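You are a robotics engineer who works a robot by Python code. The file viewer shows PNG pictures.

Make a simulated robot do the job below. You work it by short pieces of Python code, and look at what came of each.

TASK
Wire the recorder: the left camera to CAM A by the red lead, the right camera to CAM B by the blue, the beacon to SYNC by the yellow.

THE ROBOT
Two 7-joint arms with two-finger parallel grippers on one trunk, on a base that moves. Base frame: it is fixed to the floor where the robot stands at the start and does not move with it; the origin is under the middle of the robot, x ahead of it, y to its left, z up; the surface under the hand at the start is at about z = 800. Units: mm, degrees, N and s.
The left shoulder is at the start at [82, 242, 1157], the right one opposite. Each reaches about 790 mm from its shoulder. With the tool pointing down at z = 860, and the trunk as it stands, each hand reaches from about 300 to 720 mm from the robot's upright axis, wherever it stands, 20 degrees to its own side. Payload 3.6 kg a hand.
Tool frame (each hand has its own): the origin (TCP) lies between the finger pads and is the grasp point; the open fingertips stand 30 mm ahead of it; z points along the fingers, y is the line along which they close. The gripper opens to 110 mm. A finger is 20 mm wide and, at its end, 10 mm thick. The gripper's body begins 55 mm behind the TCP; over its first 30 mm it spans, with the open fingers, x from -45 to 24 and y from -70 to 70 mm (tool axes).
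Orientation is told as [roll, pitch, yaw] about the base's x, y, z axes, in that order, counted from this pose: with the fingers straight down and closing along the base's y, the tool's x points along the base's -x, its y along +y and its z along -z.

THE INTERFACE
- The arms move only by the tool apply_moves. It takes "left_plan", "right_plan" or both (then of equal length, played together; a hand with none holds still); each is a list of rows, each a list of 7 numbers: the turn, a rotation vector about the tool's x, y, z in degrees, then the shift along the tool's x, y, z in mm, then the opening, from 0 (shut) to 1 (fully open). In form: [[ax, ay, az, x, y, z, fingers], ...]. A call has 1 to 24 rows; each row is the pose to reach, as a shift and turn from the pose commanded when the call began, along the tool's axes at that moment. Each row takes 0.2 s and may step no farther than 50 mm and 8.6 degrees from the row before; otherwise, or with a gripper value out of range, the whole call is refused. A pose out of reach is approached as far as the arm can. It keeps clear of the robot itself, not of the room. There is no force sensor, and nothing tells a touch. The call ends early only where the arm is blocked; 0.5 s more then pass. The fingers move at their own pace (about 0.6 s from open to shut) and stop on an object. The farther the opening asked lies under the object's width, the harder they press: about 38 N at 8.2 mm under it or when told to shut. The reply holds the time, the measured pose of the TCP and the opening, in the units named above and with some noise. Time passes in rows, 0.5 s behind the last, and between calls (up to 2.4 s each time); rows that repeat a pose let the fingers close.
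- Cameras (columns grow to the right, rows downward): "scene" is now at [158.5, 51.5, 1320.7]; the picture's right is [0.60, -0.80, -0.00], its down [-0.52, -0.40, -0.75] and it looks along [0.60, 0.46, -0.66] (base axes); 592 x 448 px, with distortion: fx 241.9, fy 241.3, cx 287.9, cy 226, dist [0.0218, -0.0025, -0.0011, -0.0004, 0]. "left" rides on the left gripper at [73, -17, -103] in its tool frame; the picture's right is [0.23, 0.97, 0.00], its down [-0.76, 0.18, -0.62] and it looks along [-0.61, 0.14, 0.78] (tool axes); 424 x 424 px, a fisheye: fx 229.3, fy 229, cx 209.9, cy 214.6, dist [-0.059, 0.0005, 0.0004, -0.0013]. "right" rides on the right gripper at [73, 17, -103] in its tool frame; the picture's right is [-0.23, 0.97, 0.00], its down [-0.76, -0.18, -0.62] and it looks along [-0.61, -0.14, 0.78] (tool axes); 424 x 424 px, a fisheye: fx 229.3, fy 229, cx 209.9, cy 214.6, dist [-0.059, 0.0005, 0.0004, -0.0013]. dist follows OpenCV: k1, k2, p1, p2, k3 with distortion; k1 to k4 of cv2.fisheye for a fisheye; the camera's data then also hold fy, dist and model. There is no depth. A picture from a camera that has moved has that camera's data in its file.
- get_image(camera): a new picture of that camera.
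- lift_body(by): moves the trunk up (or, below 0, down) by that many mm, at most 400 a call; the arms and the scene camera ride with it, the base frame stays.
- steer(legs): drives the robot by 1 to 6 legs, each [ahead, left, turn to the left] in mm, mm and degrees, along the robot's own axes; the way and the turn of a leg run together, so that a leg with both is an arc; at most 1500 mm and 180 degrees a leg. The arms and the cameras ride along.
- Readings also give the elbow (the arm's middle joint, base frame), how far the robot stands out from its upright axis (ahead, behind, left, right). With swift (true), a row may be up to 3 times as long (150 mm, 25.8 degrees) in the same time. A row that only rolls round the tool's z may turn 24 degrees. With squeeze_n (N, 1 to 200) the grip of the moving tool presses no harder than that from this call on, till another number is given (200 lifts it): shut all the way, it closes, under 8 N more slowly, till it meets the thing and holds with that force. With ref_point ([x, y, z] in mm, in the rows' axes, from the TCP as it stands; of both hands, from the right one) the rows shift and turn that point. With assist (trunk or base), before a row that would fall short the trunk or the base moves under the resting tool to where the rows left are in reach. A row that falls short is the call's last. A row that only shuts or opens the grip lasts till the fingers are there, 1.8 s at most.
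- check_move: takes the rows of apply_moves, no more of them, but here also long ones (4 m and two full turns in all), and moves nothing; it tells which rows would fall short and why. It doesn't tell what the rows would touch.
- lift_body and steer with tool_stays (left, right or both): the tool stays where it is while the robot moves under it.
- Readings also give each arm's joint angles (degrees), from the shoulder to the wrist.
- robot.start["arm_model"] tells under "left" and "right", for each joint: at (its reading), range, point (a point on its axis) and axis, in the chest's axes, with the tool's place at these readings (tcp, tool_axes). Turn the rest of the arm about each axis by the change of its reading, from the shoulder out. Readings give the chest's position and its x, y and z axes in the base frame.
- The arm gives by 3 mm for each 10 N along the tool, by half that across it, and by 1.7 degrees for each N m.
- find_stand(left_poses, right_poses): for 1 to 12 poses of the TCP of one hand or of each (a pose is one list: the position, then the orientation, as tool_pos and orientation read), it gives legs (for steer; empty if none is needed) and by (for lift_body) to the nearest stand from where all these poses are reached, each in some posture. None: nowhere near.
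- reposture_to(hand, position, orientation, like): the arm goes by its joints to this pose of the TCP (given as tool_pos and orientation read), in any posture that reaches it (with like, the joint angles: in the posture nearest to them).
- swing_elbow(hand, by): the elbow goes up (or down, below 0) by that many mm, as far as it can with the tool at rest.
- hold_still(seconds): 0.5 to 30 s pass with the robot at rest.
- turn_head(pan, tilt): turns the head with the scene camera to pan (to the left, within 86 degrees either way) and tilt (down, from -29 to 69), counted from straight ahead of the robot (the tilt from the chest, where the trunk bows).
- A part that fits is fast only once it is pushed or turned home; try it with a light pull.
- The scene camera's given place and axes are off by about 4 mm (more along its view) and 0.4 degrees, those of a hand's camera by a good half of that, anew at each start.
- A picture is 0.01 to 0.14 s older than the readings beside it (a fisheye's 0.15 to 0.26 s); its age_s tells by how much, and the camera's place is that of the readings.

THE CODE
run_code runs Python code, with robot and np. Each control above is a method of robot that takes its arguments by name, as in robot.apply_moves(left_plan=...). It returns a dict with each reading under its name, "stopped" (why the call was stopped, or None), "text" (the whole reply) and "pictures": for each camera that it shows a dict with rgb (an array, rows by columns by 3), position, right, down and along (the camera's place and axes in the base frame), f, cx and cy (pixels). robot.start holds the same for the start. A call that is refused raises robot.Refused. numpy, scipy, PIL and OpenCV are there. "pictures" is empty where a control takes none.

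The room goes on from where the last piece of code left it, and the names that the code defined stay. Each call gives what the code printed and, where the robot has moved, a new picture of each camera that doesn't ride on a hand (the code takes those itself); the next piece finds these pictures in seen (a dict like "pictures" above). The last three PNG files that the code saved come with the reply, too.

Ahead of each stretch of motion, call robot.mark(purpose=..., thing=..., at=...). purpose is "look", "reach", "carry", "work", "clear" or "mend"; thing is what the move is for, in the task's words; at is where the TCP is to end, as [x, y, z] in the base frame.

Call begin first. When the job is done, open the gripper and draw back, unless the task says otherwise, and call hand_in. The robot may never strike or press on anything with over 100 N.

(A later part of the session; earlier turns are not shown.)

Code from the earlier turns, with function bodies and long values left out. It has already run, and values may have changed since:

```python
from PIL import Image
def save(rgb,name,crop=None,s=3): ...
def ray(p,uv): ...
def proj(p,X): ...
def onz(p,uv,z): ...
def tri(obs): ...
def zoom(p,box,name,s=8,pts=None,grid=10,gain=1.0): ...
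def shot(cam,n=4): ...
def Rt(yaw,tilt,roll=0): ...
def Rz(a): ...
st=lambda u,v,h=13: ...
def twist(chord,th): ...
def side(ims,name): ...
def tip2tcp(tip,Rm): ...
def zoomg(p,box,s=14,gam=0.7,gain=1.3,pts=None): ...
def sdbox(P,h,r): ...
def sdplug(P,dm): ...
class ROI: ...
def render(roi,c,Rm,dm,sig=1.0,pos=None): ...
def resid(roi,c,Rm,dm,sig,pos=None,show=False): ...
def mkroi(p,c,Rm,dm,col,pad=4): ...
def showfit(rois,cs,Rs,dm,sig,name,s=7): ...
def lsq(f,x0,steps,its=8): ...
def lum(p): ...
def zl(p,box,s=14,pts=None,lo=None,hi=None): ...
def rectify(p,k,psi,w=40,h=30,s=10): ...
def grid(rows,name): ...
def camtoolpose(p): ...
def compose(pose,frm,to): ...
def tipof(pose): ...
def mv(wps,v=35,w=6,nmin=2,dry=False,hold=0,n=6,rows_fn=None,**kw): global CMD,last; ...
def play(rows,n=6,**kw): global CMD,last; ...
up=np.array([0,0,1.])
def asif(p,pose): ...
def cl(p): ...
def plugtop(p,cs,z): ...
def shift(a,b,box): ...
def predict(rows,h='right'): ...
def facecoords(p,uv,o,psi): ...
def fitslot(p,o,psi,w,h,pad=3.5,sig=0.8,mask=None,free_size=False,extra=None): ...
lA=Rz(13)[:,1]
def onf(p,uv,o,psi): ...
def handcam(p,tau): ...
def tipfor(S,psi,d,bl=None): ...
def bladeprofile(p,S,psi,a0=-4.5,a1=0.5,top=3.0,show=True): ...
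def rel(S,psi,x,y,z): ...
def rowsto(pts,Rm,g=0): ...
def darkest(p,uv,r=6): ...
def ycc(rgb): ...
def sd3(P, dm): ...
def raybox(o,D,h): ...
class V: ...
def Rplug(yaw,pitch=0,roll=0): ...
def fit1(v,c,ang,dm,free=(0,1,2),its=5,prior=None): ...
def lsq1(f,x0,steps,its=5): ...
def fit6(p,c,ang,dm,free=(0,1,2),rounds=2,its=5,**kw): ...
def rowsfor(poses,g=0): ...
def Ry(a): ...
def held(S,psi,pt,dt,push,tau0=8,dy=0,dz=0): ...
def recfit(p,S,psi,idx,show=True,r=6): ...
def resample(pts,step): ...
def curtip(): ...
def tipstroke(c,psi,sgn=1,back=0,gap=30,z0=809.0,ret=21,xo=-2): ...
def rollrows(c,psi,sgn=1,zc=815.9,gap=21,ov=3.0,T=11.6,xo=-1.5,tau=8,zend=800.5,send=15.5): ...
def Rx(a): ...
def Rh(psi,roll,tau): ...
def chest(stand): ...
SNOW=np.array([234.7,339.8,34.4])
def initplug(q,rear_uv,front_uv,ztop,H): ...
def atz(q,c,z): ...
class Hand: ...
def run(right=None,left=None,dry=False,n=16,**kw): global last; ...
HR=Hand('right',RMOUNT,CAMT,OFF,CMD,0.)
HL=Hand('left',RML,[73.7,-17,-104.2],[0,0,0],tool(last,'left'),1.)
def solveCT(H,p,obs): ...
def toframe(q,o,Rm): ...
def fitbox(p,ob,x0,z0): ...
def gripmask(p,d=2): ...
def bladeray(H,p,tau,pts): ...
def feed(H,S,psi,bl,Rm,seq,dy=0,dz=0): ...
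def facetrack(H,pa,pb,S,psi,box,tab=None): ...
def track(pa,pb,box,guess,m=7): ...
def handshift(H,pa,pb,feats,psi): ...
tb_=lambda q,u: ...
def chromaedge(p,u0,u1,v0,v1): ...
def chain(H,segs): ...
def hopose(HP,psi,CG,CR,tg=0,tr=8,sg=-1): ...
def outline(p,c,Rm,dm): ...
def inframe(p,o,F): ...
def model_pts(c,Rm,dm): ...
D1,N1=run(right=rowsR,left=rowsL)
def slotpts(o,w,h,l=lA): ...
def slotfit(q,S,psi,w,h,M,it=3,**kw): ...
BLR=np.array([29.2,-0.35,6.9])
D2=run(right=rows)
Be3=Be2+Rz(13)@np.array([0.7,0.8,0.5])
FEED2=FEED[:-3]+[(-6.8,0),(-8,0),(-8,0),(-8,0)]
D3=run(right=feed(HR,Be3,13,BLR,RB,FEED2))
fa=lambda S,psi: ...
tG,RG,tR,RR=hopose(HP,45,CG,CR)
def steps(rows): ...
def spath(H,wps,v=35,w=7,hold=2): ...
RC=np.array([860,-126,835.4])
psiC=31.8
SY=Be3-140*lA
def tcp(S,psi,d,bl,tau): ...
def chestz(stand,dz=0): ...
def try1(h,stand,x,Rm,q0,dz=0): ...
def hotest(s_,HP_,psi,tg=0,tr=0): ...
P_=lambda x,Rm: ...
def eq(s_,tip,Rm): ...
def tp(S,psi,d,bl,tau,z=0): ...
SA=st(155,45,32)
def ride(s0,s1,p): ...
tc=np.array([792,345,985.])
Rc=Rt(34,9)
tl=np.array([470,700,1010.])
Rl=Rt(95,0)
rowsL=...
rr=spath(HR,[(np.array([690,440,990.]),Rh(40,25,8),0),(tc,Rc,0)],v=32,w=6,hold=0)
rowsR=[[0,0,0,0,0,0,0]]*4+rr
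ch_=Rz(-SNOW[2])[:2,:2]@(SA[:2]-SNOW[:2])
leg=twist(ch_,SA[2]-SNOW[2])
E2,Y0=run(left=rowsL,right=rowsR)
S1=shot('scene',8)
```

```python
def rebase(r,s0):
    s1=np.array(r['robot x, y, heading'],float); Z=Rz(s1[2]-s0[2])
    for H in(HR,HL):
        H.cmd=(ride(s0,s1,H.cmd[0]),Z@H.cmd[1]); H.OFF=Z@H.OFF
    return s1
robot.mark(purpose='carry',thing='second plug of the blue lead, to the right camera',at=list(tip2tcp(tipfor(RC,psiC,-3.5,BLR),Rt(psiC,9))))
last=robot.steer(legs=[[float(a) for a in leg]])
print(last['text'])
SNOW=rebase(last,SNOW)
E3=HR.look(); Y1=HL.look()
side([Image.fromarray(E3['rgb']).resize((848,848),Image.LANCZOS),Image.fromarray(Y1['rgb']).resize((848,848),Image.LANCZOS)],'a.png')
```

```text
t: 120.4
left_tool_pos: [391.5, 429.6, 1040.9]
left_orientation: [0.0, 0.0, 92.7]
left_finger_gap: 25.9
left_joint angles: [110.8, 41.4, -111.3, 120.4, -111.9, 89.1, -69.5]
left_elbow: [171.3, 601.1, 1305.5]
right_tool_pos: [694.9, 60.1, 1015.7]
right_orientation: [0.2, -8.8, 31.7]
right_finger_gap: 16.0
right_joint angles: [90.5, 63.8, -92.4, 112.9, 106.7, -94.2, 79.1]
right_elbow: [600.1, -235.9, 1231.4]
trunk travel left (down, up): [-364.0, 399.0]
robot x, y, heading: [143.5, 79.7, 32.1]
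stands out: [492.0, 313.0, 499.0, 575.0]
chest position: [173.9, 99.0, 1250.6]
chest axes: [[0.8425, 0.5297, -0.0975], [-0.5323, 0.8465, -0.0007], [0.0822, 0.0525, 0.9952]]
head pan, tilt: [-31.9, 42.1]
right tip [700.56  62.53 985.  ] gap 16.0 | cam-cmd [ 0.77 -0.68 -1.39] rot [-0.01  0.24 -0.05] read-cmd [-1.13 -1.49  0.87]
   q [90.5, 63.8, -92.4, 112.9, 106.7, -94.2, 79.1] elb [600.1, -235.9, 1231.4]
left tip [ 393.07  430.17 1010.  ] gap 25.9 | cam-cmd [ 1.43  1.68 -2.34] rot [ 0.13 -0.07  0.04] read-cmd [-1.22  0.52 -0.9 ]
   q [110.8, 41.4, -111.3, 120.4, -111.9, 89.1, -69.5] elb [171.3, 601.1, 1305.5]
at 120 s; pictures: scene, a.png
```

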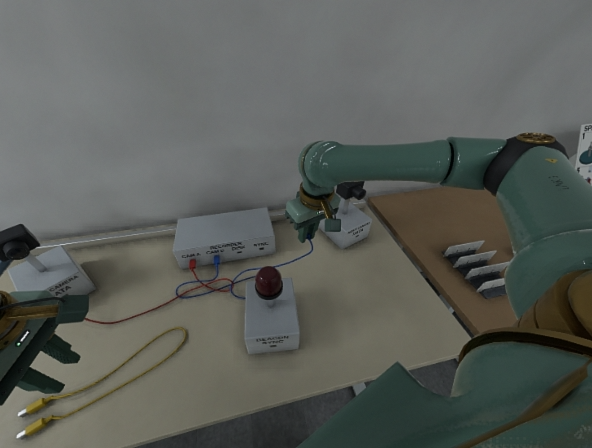

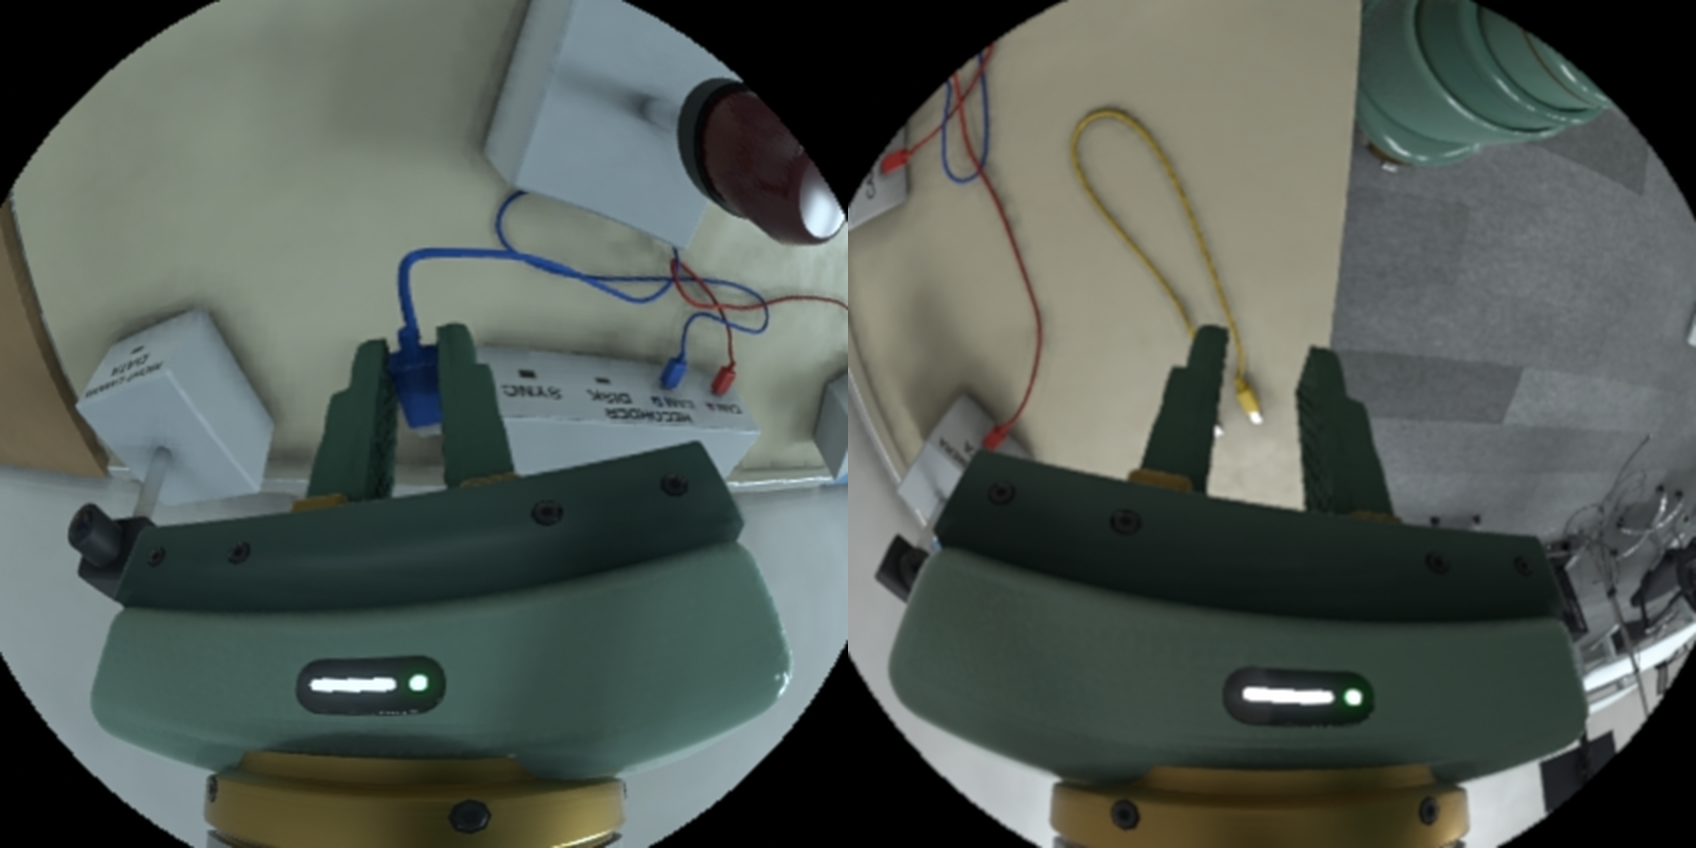

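```python
S2=shot('scene',12)
zoom(S2,(160,230,330,370),'a.png',8,gain=1.3)
side([zoomg(E3,(30,140,150,260),8,gain=1.1),zoomg(S2,(315,170,385,255),11)],'b.png')
side([zoomg(E3,(230,70,424,210),7,gain=1.1)],'c.png')
print(S2['position'])
```

```text
[ 275.4  110.1 1411.3]
at 120 s; pictures: a.png, b.png, c.png
```

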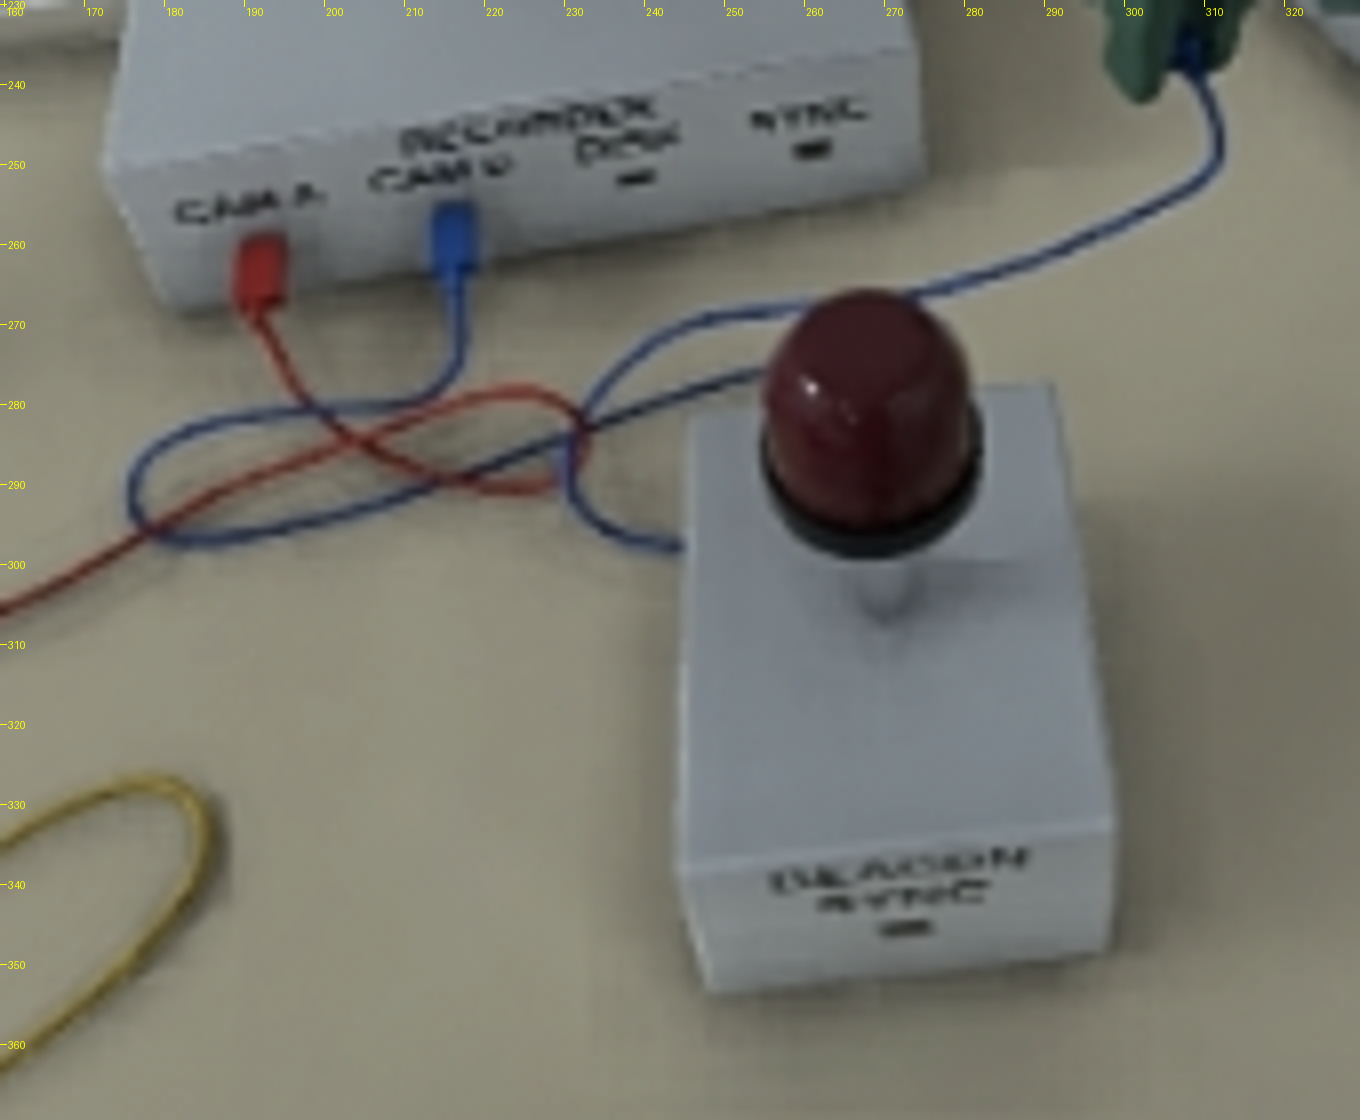

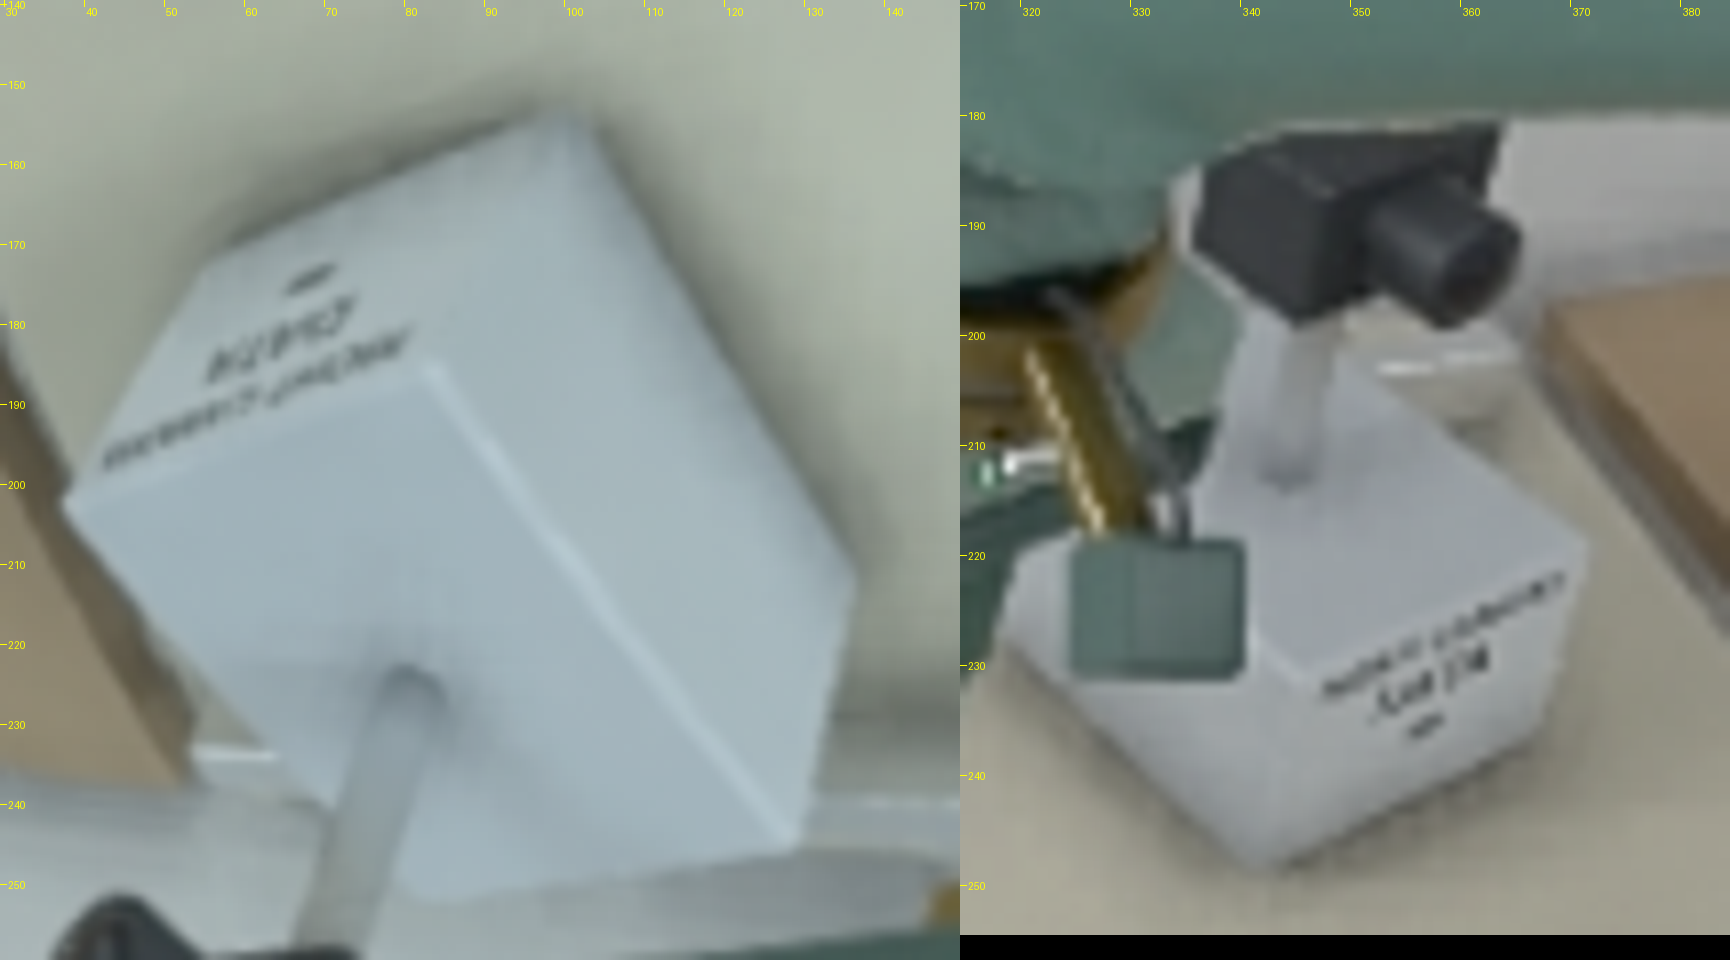

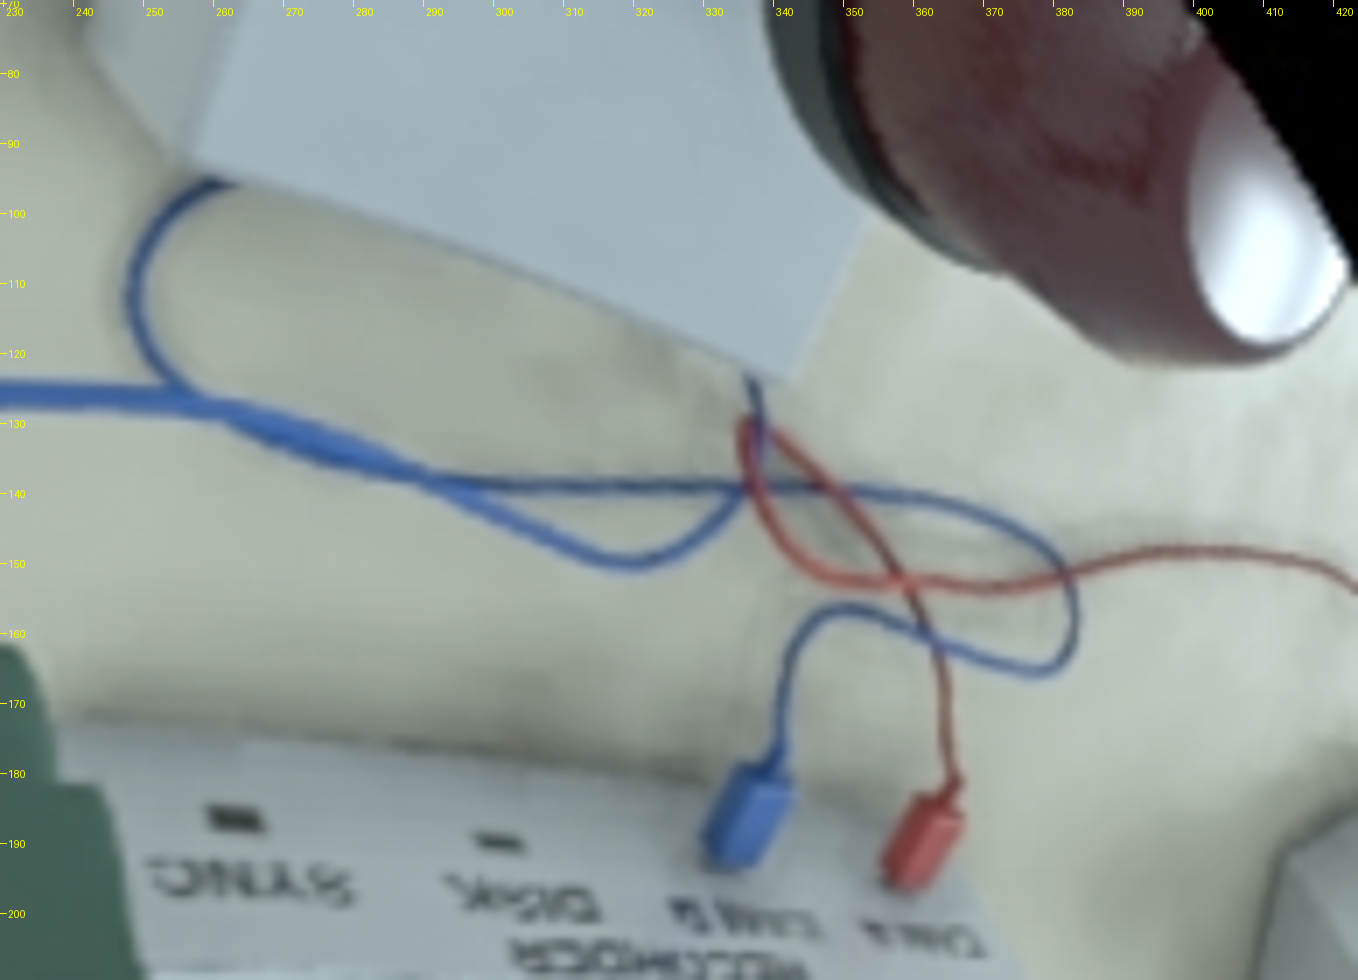

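```python
q=HR.cl(E3)
print('slot',onz(q,(68.2,174.3),836.2), 'SYNC',onz(q,(263,186.5),836.6),'old',SY,'DISK',onz(q,(300.6,189.8),836.6),Be3-70*lA)
for nm,uv,z in [('TFL',(83.5,185.5),886),('TFR',(37.3,202.3),886),('TBL',(129,245.5),886),('TBR',(82.5,252.5),886),('BFL',(101,153),802),('BFR',(55,172.5),802),('BBL',(136.7,212),802)]: print(nm,onz(q,uv,z))
print('scene slot',onz(S2,(356.8,235.5),836),tri([(q,(68.2,174.3)),(S2,(356.8,235.5))]))
print('scene SYNC',onz(S2,(261,248.2),836),'beacon',onz(S2,(272.6,345.4),836))
for nm,uv,z in [('TFL',(244.2,338.2),885),('TFR',(298.7,332),885),('TBL',(245.7,281.7),885),('TBR',(290.7,277.4),885),('BFL',(248,353.7),801),('BFR',(297.7,348),801)]: print('beacon',nm,onz(S2,uv,z))
print('hand view beacon back corners',onz(q,(256,92.5),886),onz(q,(342,124.3),886))
print('dome top',tri([(q,(411,101)),(S2,(268.3,272.5))]))
```

```text
slot [ 857.93 -124.3   836.2 ] SYNC [797.97 190.88 836.6 ] old [798.33 191.45 836.65] DISK [782.37 258.01 836.6 ] [782.58 259.66 836.65]
TFL [827.58 -72.07 886.  ]
TFR [ 886.5  -170.73  886.  ]
TBL [948.24   3.11 886.  ]
TBR [1010.14  -94.52  886.  ]
BFL [828.86 -74.3  802.  ]
BFR [ 890.79 -175.71  802.  ]
BBL [952.58   3.05 802.  ]
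scene slot [ 865.27 -122.09  836.  ] (array([ 834.02, -109.53,  864.5 ]), [array([-0.6,  0.9]), array([-0.2,  0.4])])
scene SYNC [804.95 198.26 836.  ] beacon [503.77 145.31 836.  ]
beacon TFL [498.95 203.71 885.  ]
beacon TFR [512.6   86.91 885.  ]
beacon TBL [642.33 219.96 885.  ]
beacon TBR [656.25 103.75 885.  ]
beacon BFL [498.69 204.6  801.  ]
beacon BFR [511.92  86.74 801.  ]
hand view beacon back corners [652.96  99.2  886.  ] [639.97 212.48 886.  ]
dome top (array([ 578.22,  150.91, 1009.17]), [array([0. , 0.1]), array([0., 0.])])
at 120 s; pictures: none, as the robot has not moved
```

```python
RC=np.array([858,-124.3,836.2]); psiC=31.6; BE=np.array([497,138.3,836.]); psiE=6.5; BEAC=np.array([577.,151.])
def onplane(p,uv,o,nrm):
    d=ray(p,uv); return p['position']+d*((o-p['position'])@nrm)/(d@nrm)
lC=Rz(psiC)[:,1]
for nm,p,uv,o in [('lens front (scene)',S2,(361.5,194),np.array([865.3,-122.1,836])),('lens front (hand)',q,(42.5,259),RC)]:
    print(nm,Rz(psiC).T@(onplane(p,uv,o,lC)-o))
side([zoomg(E3,(20,235,100,310),9,gain=1.6),zoomg(Y1,(170,180,225,225),14,gain=1.0)],'b.png')
qy=HL.cl(Y0)
DY=[24.5,15,12.7,1.4,3.2,10,11,11.7,8]
for ru,fu in [((274.5,71),(278.7,86.5)),((299,67.3),(302.6,82.5))]:
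    c,yaw=initplug(qy,ru,fu,813.5,15); print(c,yaw)
    for roll in (90,0):
        c_,ang,v=fit6(qy,c,[yaw,0,roll],DY,free=(0,),rounds=2); print(roll,atz(qy,c_,806))
```

```text
lens front (scene) [ 22.86   0.   156.47]
lens front (hand) [ 25.71  -0.   148.32]
[396.8  611.29 806.  ] 126.05171494844521
centre [399.24 611.81 815.49] yaw,pitch(nose down),roll [127.2   0.   90. ] rms 1.39
90 [396.55 611.38 806.  ]
centre [398.12 611.75 812.19] yaw,pitch(nose down),roll [127.4   0.    0. ] rms 1.43
0 [396.36 611.46 806.  ]
[365.22 587.52 806.  ] 125.65286674376145
centre [370.88 589.17 821.77] yaw,pitch(nose down),roll [127.4   0.   90. ] rms 1.6
90 [364.93 587.33 806.  ]
centre [369.07 588.75 817.86] yaw,pitch(nose down),roll [128.4   0.    0. ] rms 1.61
0 [364.58 587.36 806.  ]
at 120 s; pictures: b.png
```

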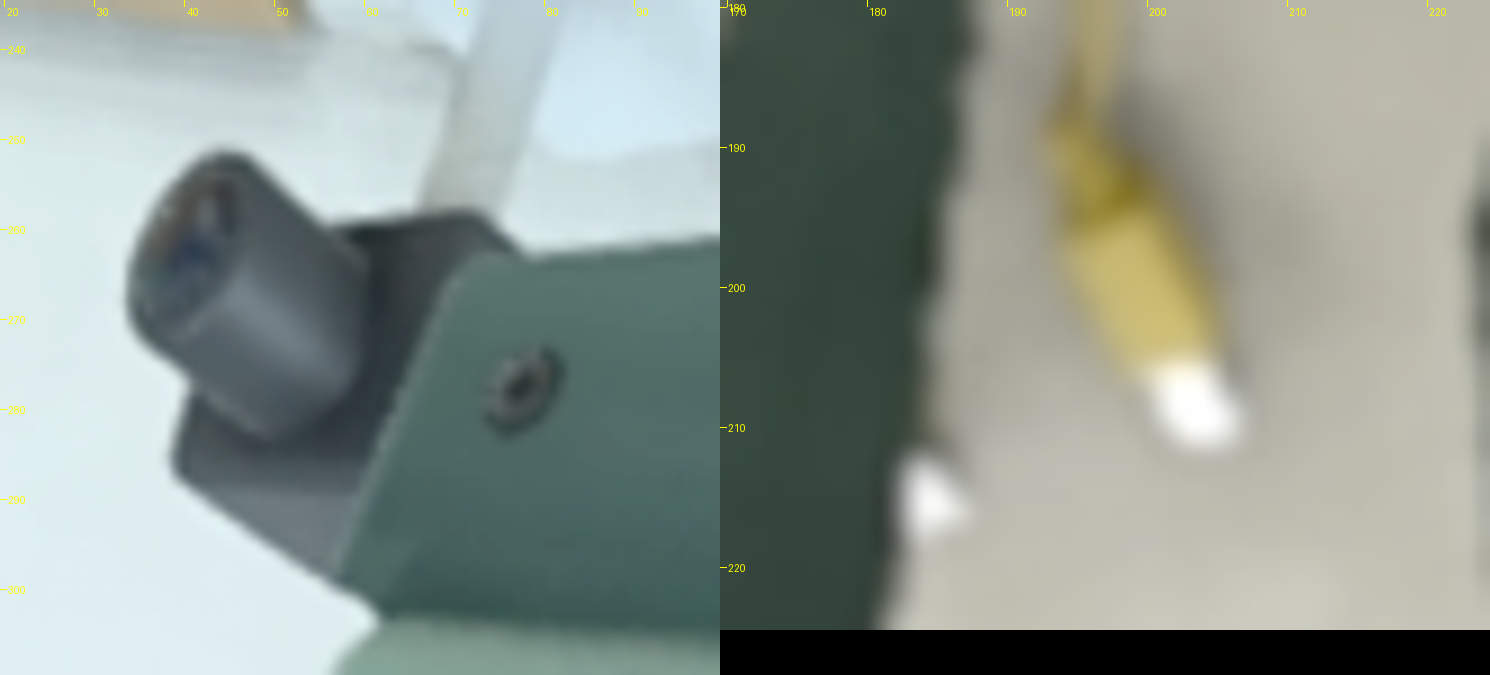

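```python
RCm=Rt(psiC,9); tC=tipfor(RC,psiC,38,BLR)+up*8
cY=np.array([396.5,611.4,806.]); yY=127.3; RY=Rt(yY,0); tipY=cY+Rz(yY)[:,0]*15; tipY[2]=803.3
rowsR=spath(HR,[(np.array([745,-70,945.]),RCm,0),(np.array([785,-150,880.]),RCm,0),(tC,RCm,0)],v=30,w=7,hold=2)
rowsL=spath(HL,[(np.array([392,560,930.]),Rt(115,0),25),(tipY+up*38,RY,24)],v=30,w=7,hold=2)
print(len(rowsR),len(rowsL)); run(right=rowsR,left=rowsL,dry=True)
robot.mark(purpose='carry',thing='second plug of the blue lead, to the right camera',at=list(tip2tcp(tipfor(RC,psiC,-3.5,BLR),RCm)))
E4,Y2=run(right=rowsR,left=rowsL)
side([Image.fromarray(E4['rgb']).resize((848,848),Image.LANCZOS),Image.fromarray(Y2['rgb']).resize((848,848),Image.LANCZOS)],'a.png')
q=HR.cl(E4)
side([zoomg(E4,(130,180,300,260),7,pts=proj(q,np.r_[slotpts(RC,13.5,6,lC),[RC-up*33.7+lC*a for a in np.arange(-59,60,11.8)]]))],'b.png')
```

```text
15 13
right 15 rows; pred q [ 71.  76. -97.  80. 104. -58.  21.] err 0.0 min margin 31 arm clr 175 cam clr 120 elbow [ 554. -297. 1204.]
left 15 rows; pred q [  89.   48. -115.   84. -111.   70.  -67.] err 0.0 min margin 25 arm clr 332 cam clr 241 elbow [ 137.  615. 1209.]
every row is in reach
t 124.1 stop None []
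right tip [ 800.58 -159.21  837.3 ] gap 16.0 | cam-cmd [ 1.46 -1.89 -1.53] rot [0.08 0.24 0.05] read-cmd [-1.94 -2.65  0.07]
   q [68.4, 76.8, -93.4, 80.1, 104.0, -59.3, 20.6] elb [553.3, -299.4, 1200.3]
left tip [387.41 623.33 841.3 ] gap 24.9 | cam-cmd [-0.82  4.4   0.4 ] rot [ 0.04 -0.04  0.14] read-cmd [-1.27  0.45  0.3 ]
   q [87.9, 48.6, -113.7, 83.9, -111.8, 70.8, -67.5] elb [132.9, 616.0, 1205.4]
at 124 s; pictures: scene, a.png, b.png
```

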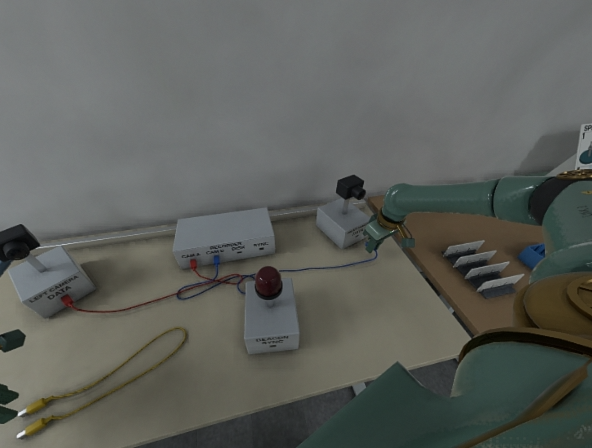

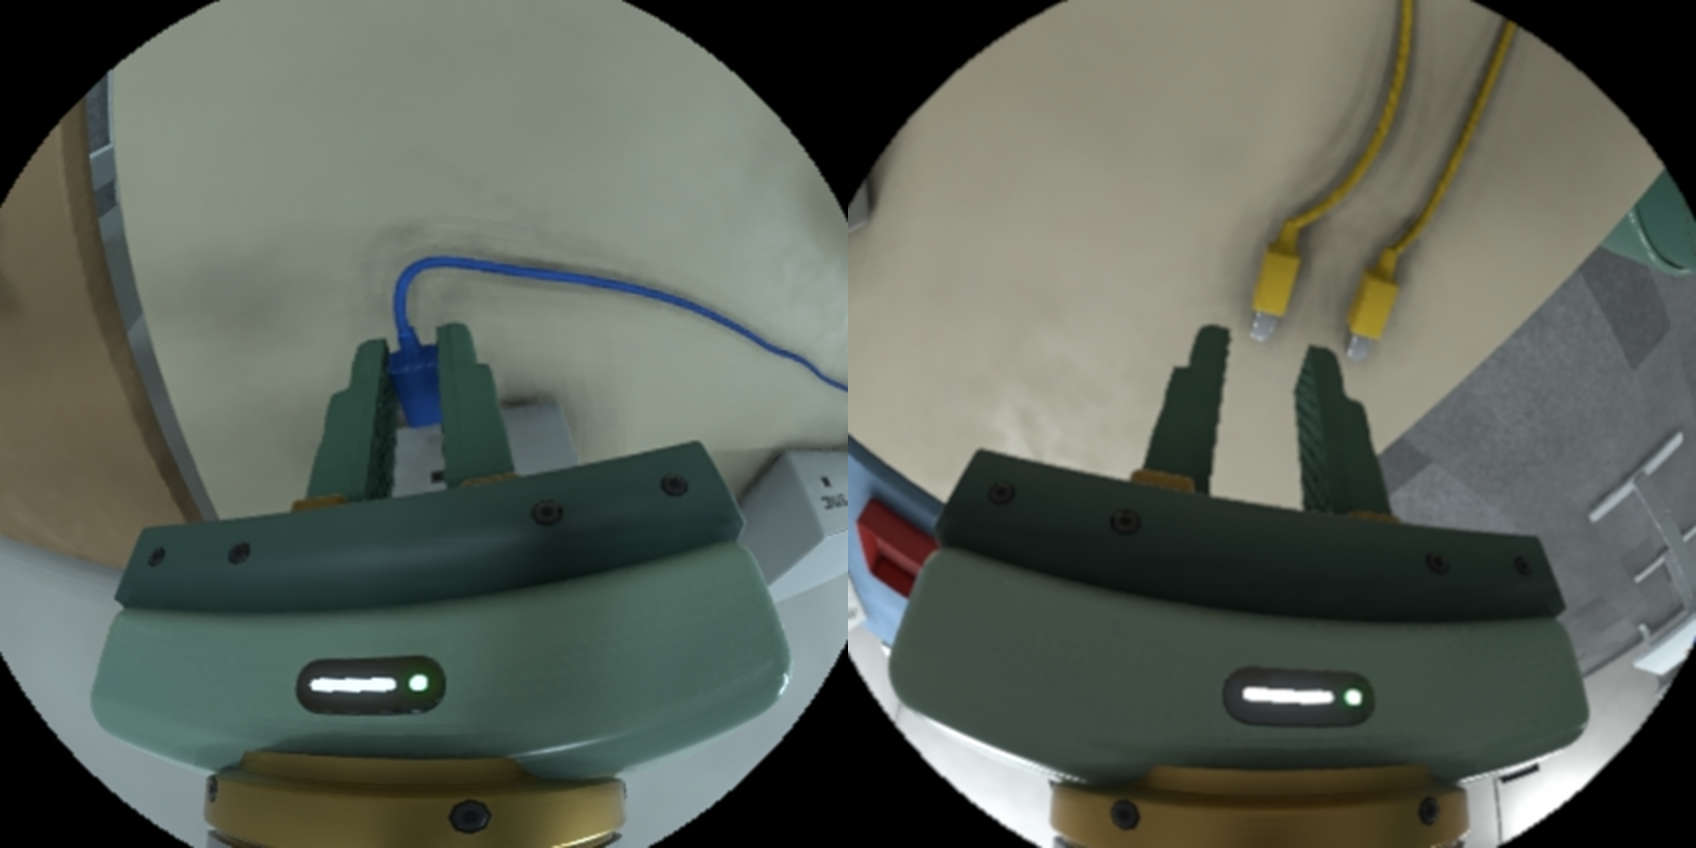

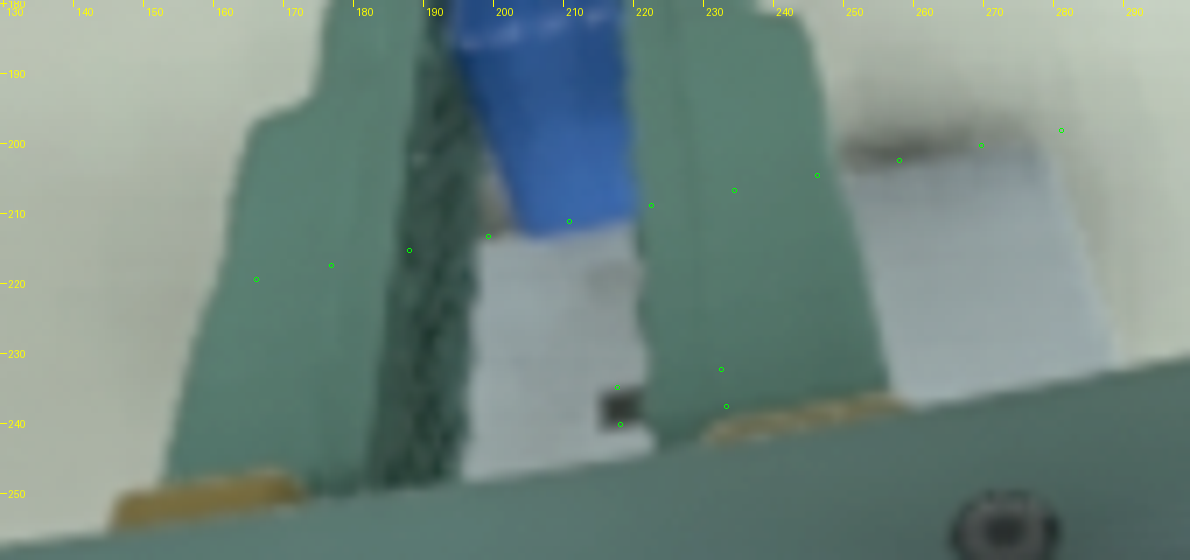

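```python
M=gripmask(E4,1)
qn=HR.asif(E4,(E4['cmd'][0]+E4['OFF'],E4['cmd'][1]))
for qq in (q,qn):
    o,x,rms=slotfit(qq,RC-lC*2.4+up*0.3,psiC,13.5,6,M,extra=lambda U,V,a,b:U<=219); print(Rz(psiC).T@(o-RC),x,rms)
    for uv in [(200,213.0),(252,203.3),(263,201.8),(276,199.6)]: print('  edge',Rz(psiC).T@(onz(qq,uv,RC[2]-33.7)-RC))
print(track(D1,E4,(200,178,219,212),(0,0)))
S3=shot('scene',8); zoom(S3,(160,230,330,330),'a.png',8,gain=1.3)
side([zl(D1,(195,200,235,245),16),zl(E4,(195,200,235,245),16)],'b.png')
```

```text
[ 0.   -2.5   0.49] [0.87] 1.8814559683579692
  edge [ -0.14 -22.85 -33.7 ]
  edge [ -0.28  29.36 -33.7 ]
  edge [  0.43  40.39 -33.7 ]
  edge [  0.66  53.71 -33.7 ]
[ 0.   -2.66  0.78] [0.87] 1.8951976853087806
  edge [  0.32 -23.21 -33.7 ]
  edge [  0.04  29.08 -33.7 ]
  edge [  0.72  40.12 -33.7 ]
  edge [  0.92  53.43 -33.7 ]
(array([-0.48,  0.21]), 0.8825635571500217)
at 124 s; pictures: a.png, b.png
```

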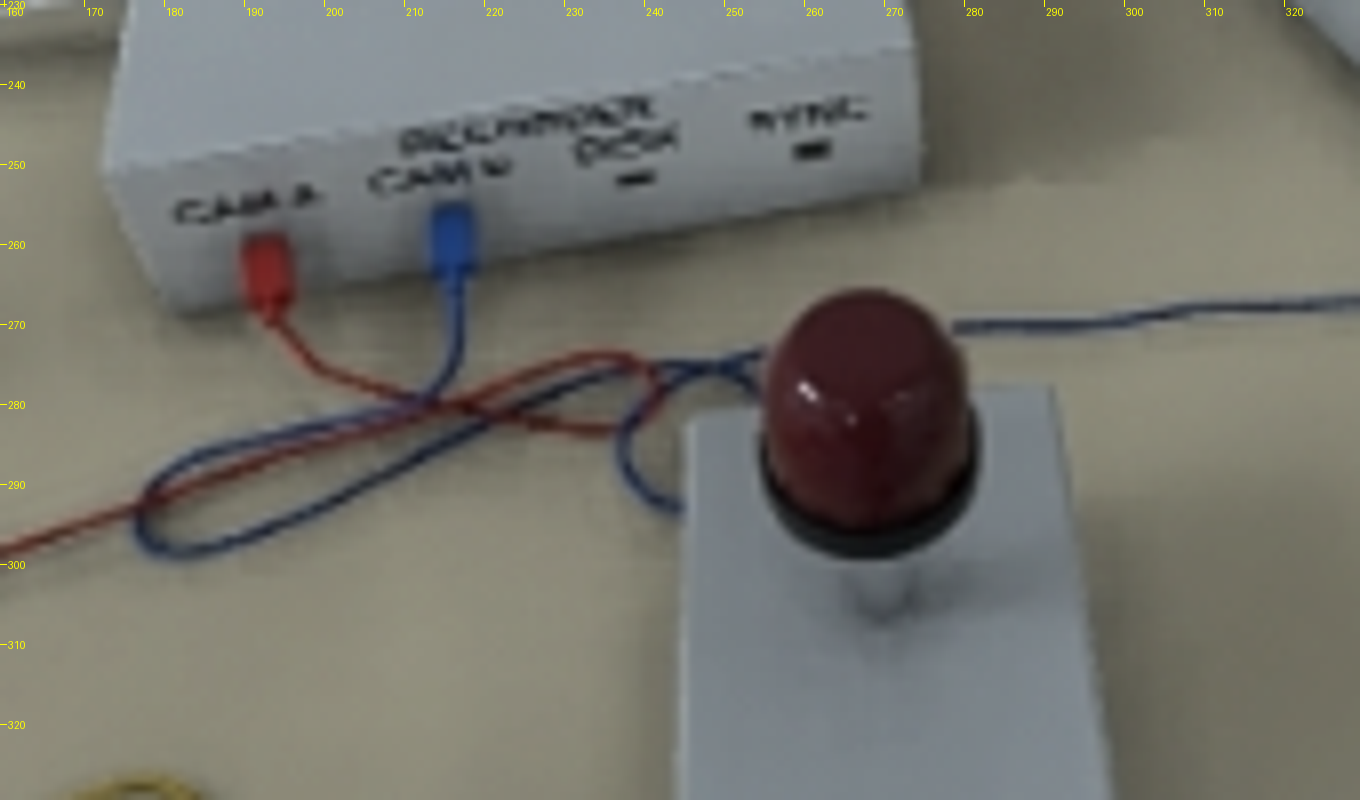

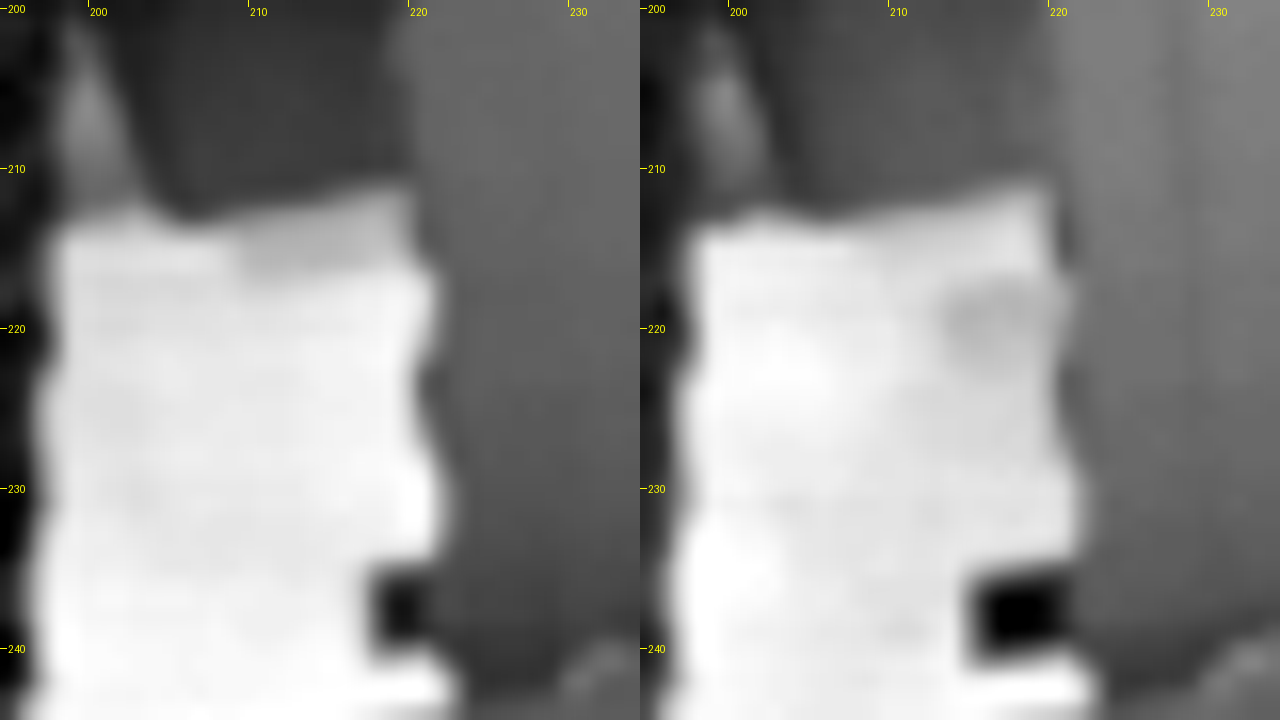

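```python
RC2=RC+Rz(psiC)@np.array([0.3,-2.5,0.3])
rows=HR.path([(tipfor(RC2,psiC,6,BLR)+up*1.8,RCm,0)],v=14,hold=2)
E5=run(right=rows)
hcR=HR.handcam(E5,9); M=gripmask(E5,1)
o0=BLR+[6,0,-1.8]
oB,x,rms=slotfit(hcR,o0+[0,0.0,0.0],0,13.5,6,M,extra=lambda U,V,a,b:(U<=218)&(V>=218+(211-U)*0.15+1.5)); print(oB-o0,x,rms)
side([zl(D2,(195,200,235,245),16),zl(E5,(195,200,235,245),16,pts=proj(hcR,slotpts(o0,13.5,6,np.array([0,1.,0]))))],'b.png')
save(E5['rgb'],'a.png',s=2)
```

```text
t 125.2 stop None []
right tip [ 829.4  -144.42  831.4 ] gap 16.0 | cam-cmd [ 1.54 -1.26 -0.75] rot [0.05 0.24 0.03] read-cmd [-1.96 -2.25  1.87]
   q [72.3, 70.5, -97.0, 71.0, 108.2, -60.0, 16.9] elb [571.5, -272.4, 1194.5]
[ 0.    0.28 -0.09] [0.81] 1.9569291985787427
at 125 s; pictures: scene, b.png, a.png
```

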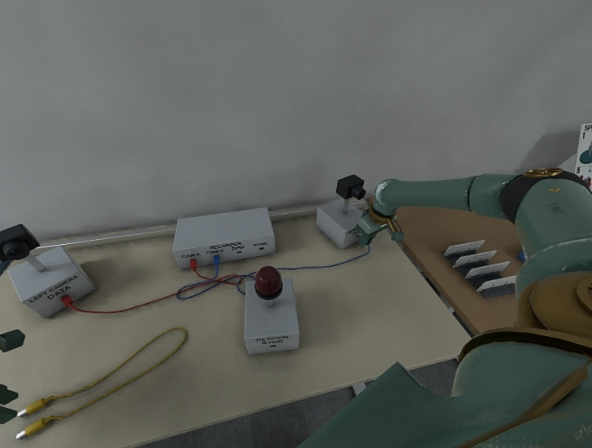

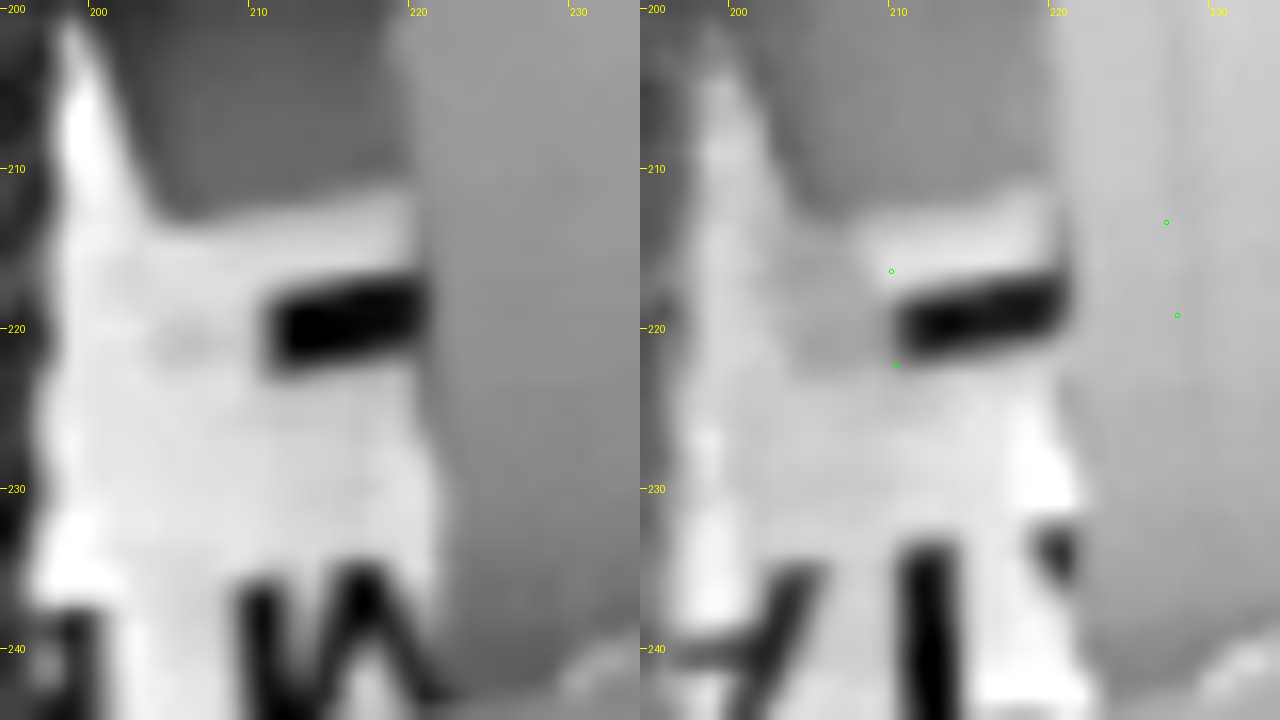

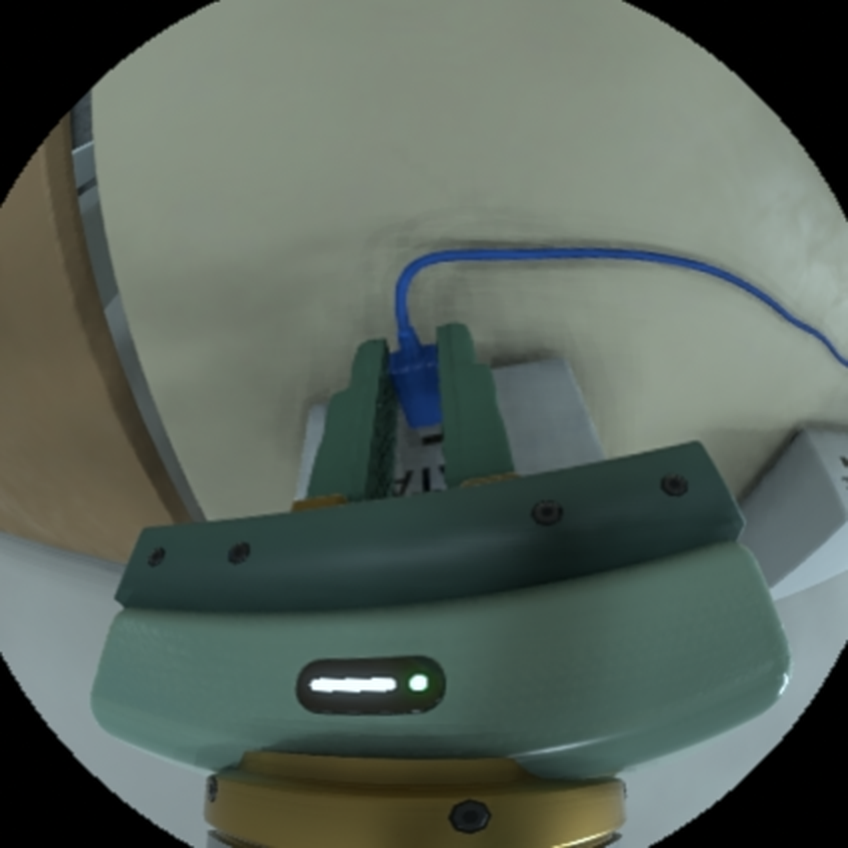

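```python
RC3=RC2+Rz(psiC)@np.array([0.3,0.7,0.1])
robot.mark(purpose='work',thing='blue plug into the right camera',at=list(tip2tcp(tipfor(RC3,psiC,-3.2,BLR),RCm)))
E6=run(right=feed(HR,RC3,psiC,BLR,RCm,FEED2))
side([zl(D3,(190,195,235,245),14),zl(E6,(190,195,235,245),14)],'b.png')
save(E6['rgb'],'a.png',s=2)
fz=lambda z:(lambda q,cu:onz(q,cu,z))
featsC=[((199,233,217,245),fa(RC3,psiC)),((268,170,292,192),fa(RC3,psiC)),((395,205,421,232),fz(802))]
try: d=handshift(HR,E5,E6,featsC[:2],psiC)
except Exception as e: print(e)
```

```text
t 127.7 stop None []
right tip [ 841.21 -136.33  829.7 ] gap 16.0 | cam-cmd [-3.54 -5.11 -2.37] rot [-0.19  0.51  0.12] read-cmd [-5.48 -4.93  0.27]
   q [72.1, 68.0, -96.4, 67.3, 109.4, -61.1, 15.9] elb [576.0, -263.1, 1187.5]
  got [-3.44 -5.68] if free [-5.94 -9.98] 0.899
  got [ 0.16 -6.32] if free [ -0.61 -11.3 ] 0.981
hand offset n,l,z [-5.33 -0.46  0.23] res [ 0.1   0.12 -0.12 -0.15]
at 128 s; pictures: scene, b.png, a.png
```

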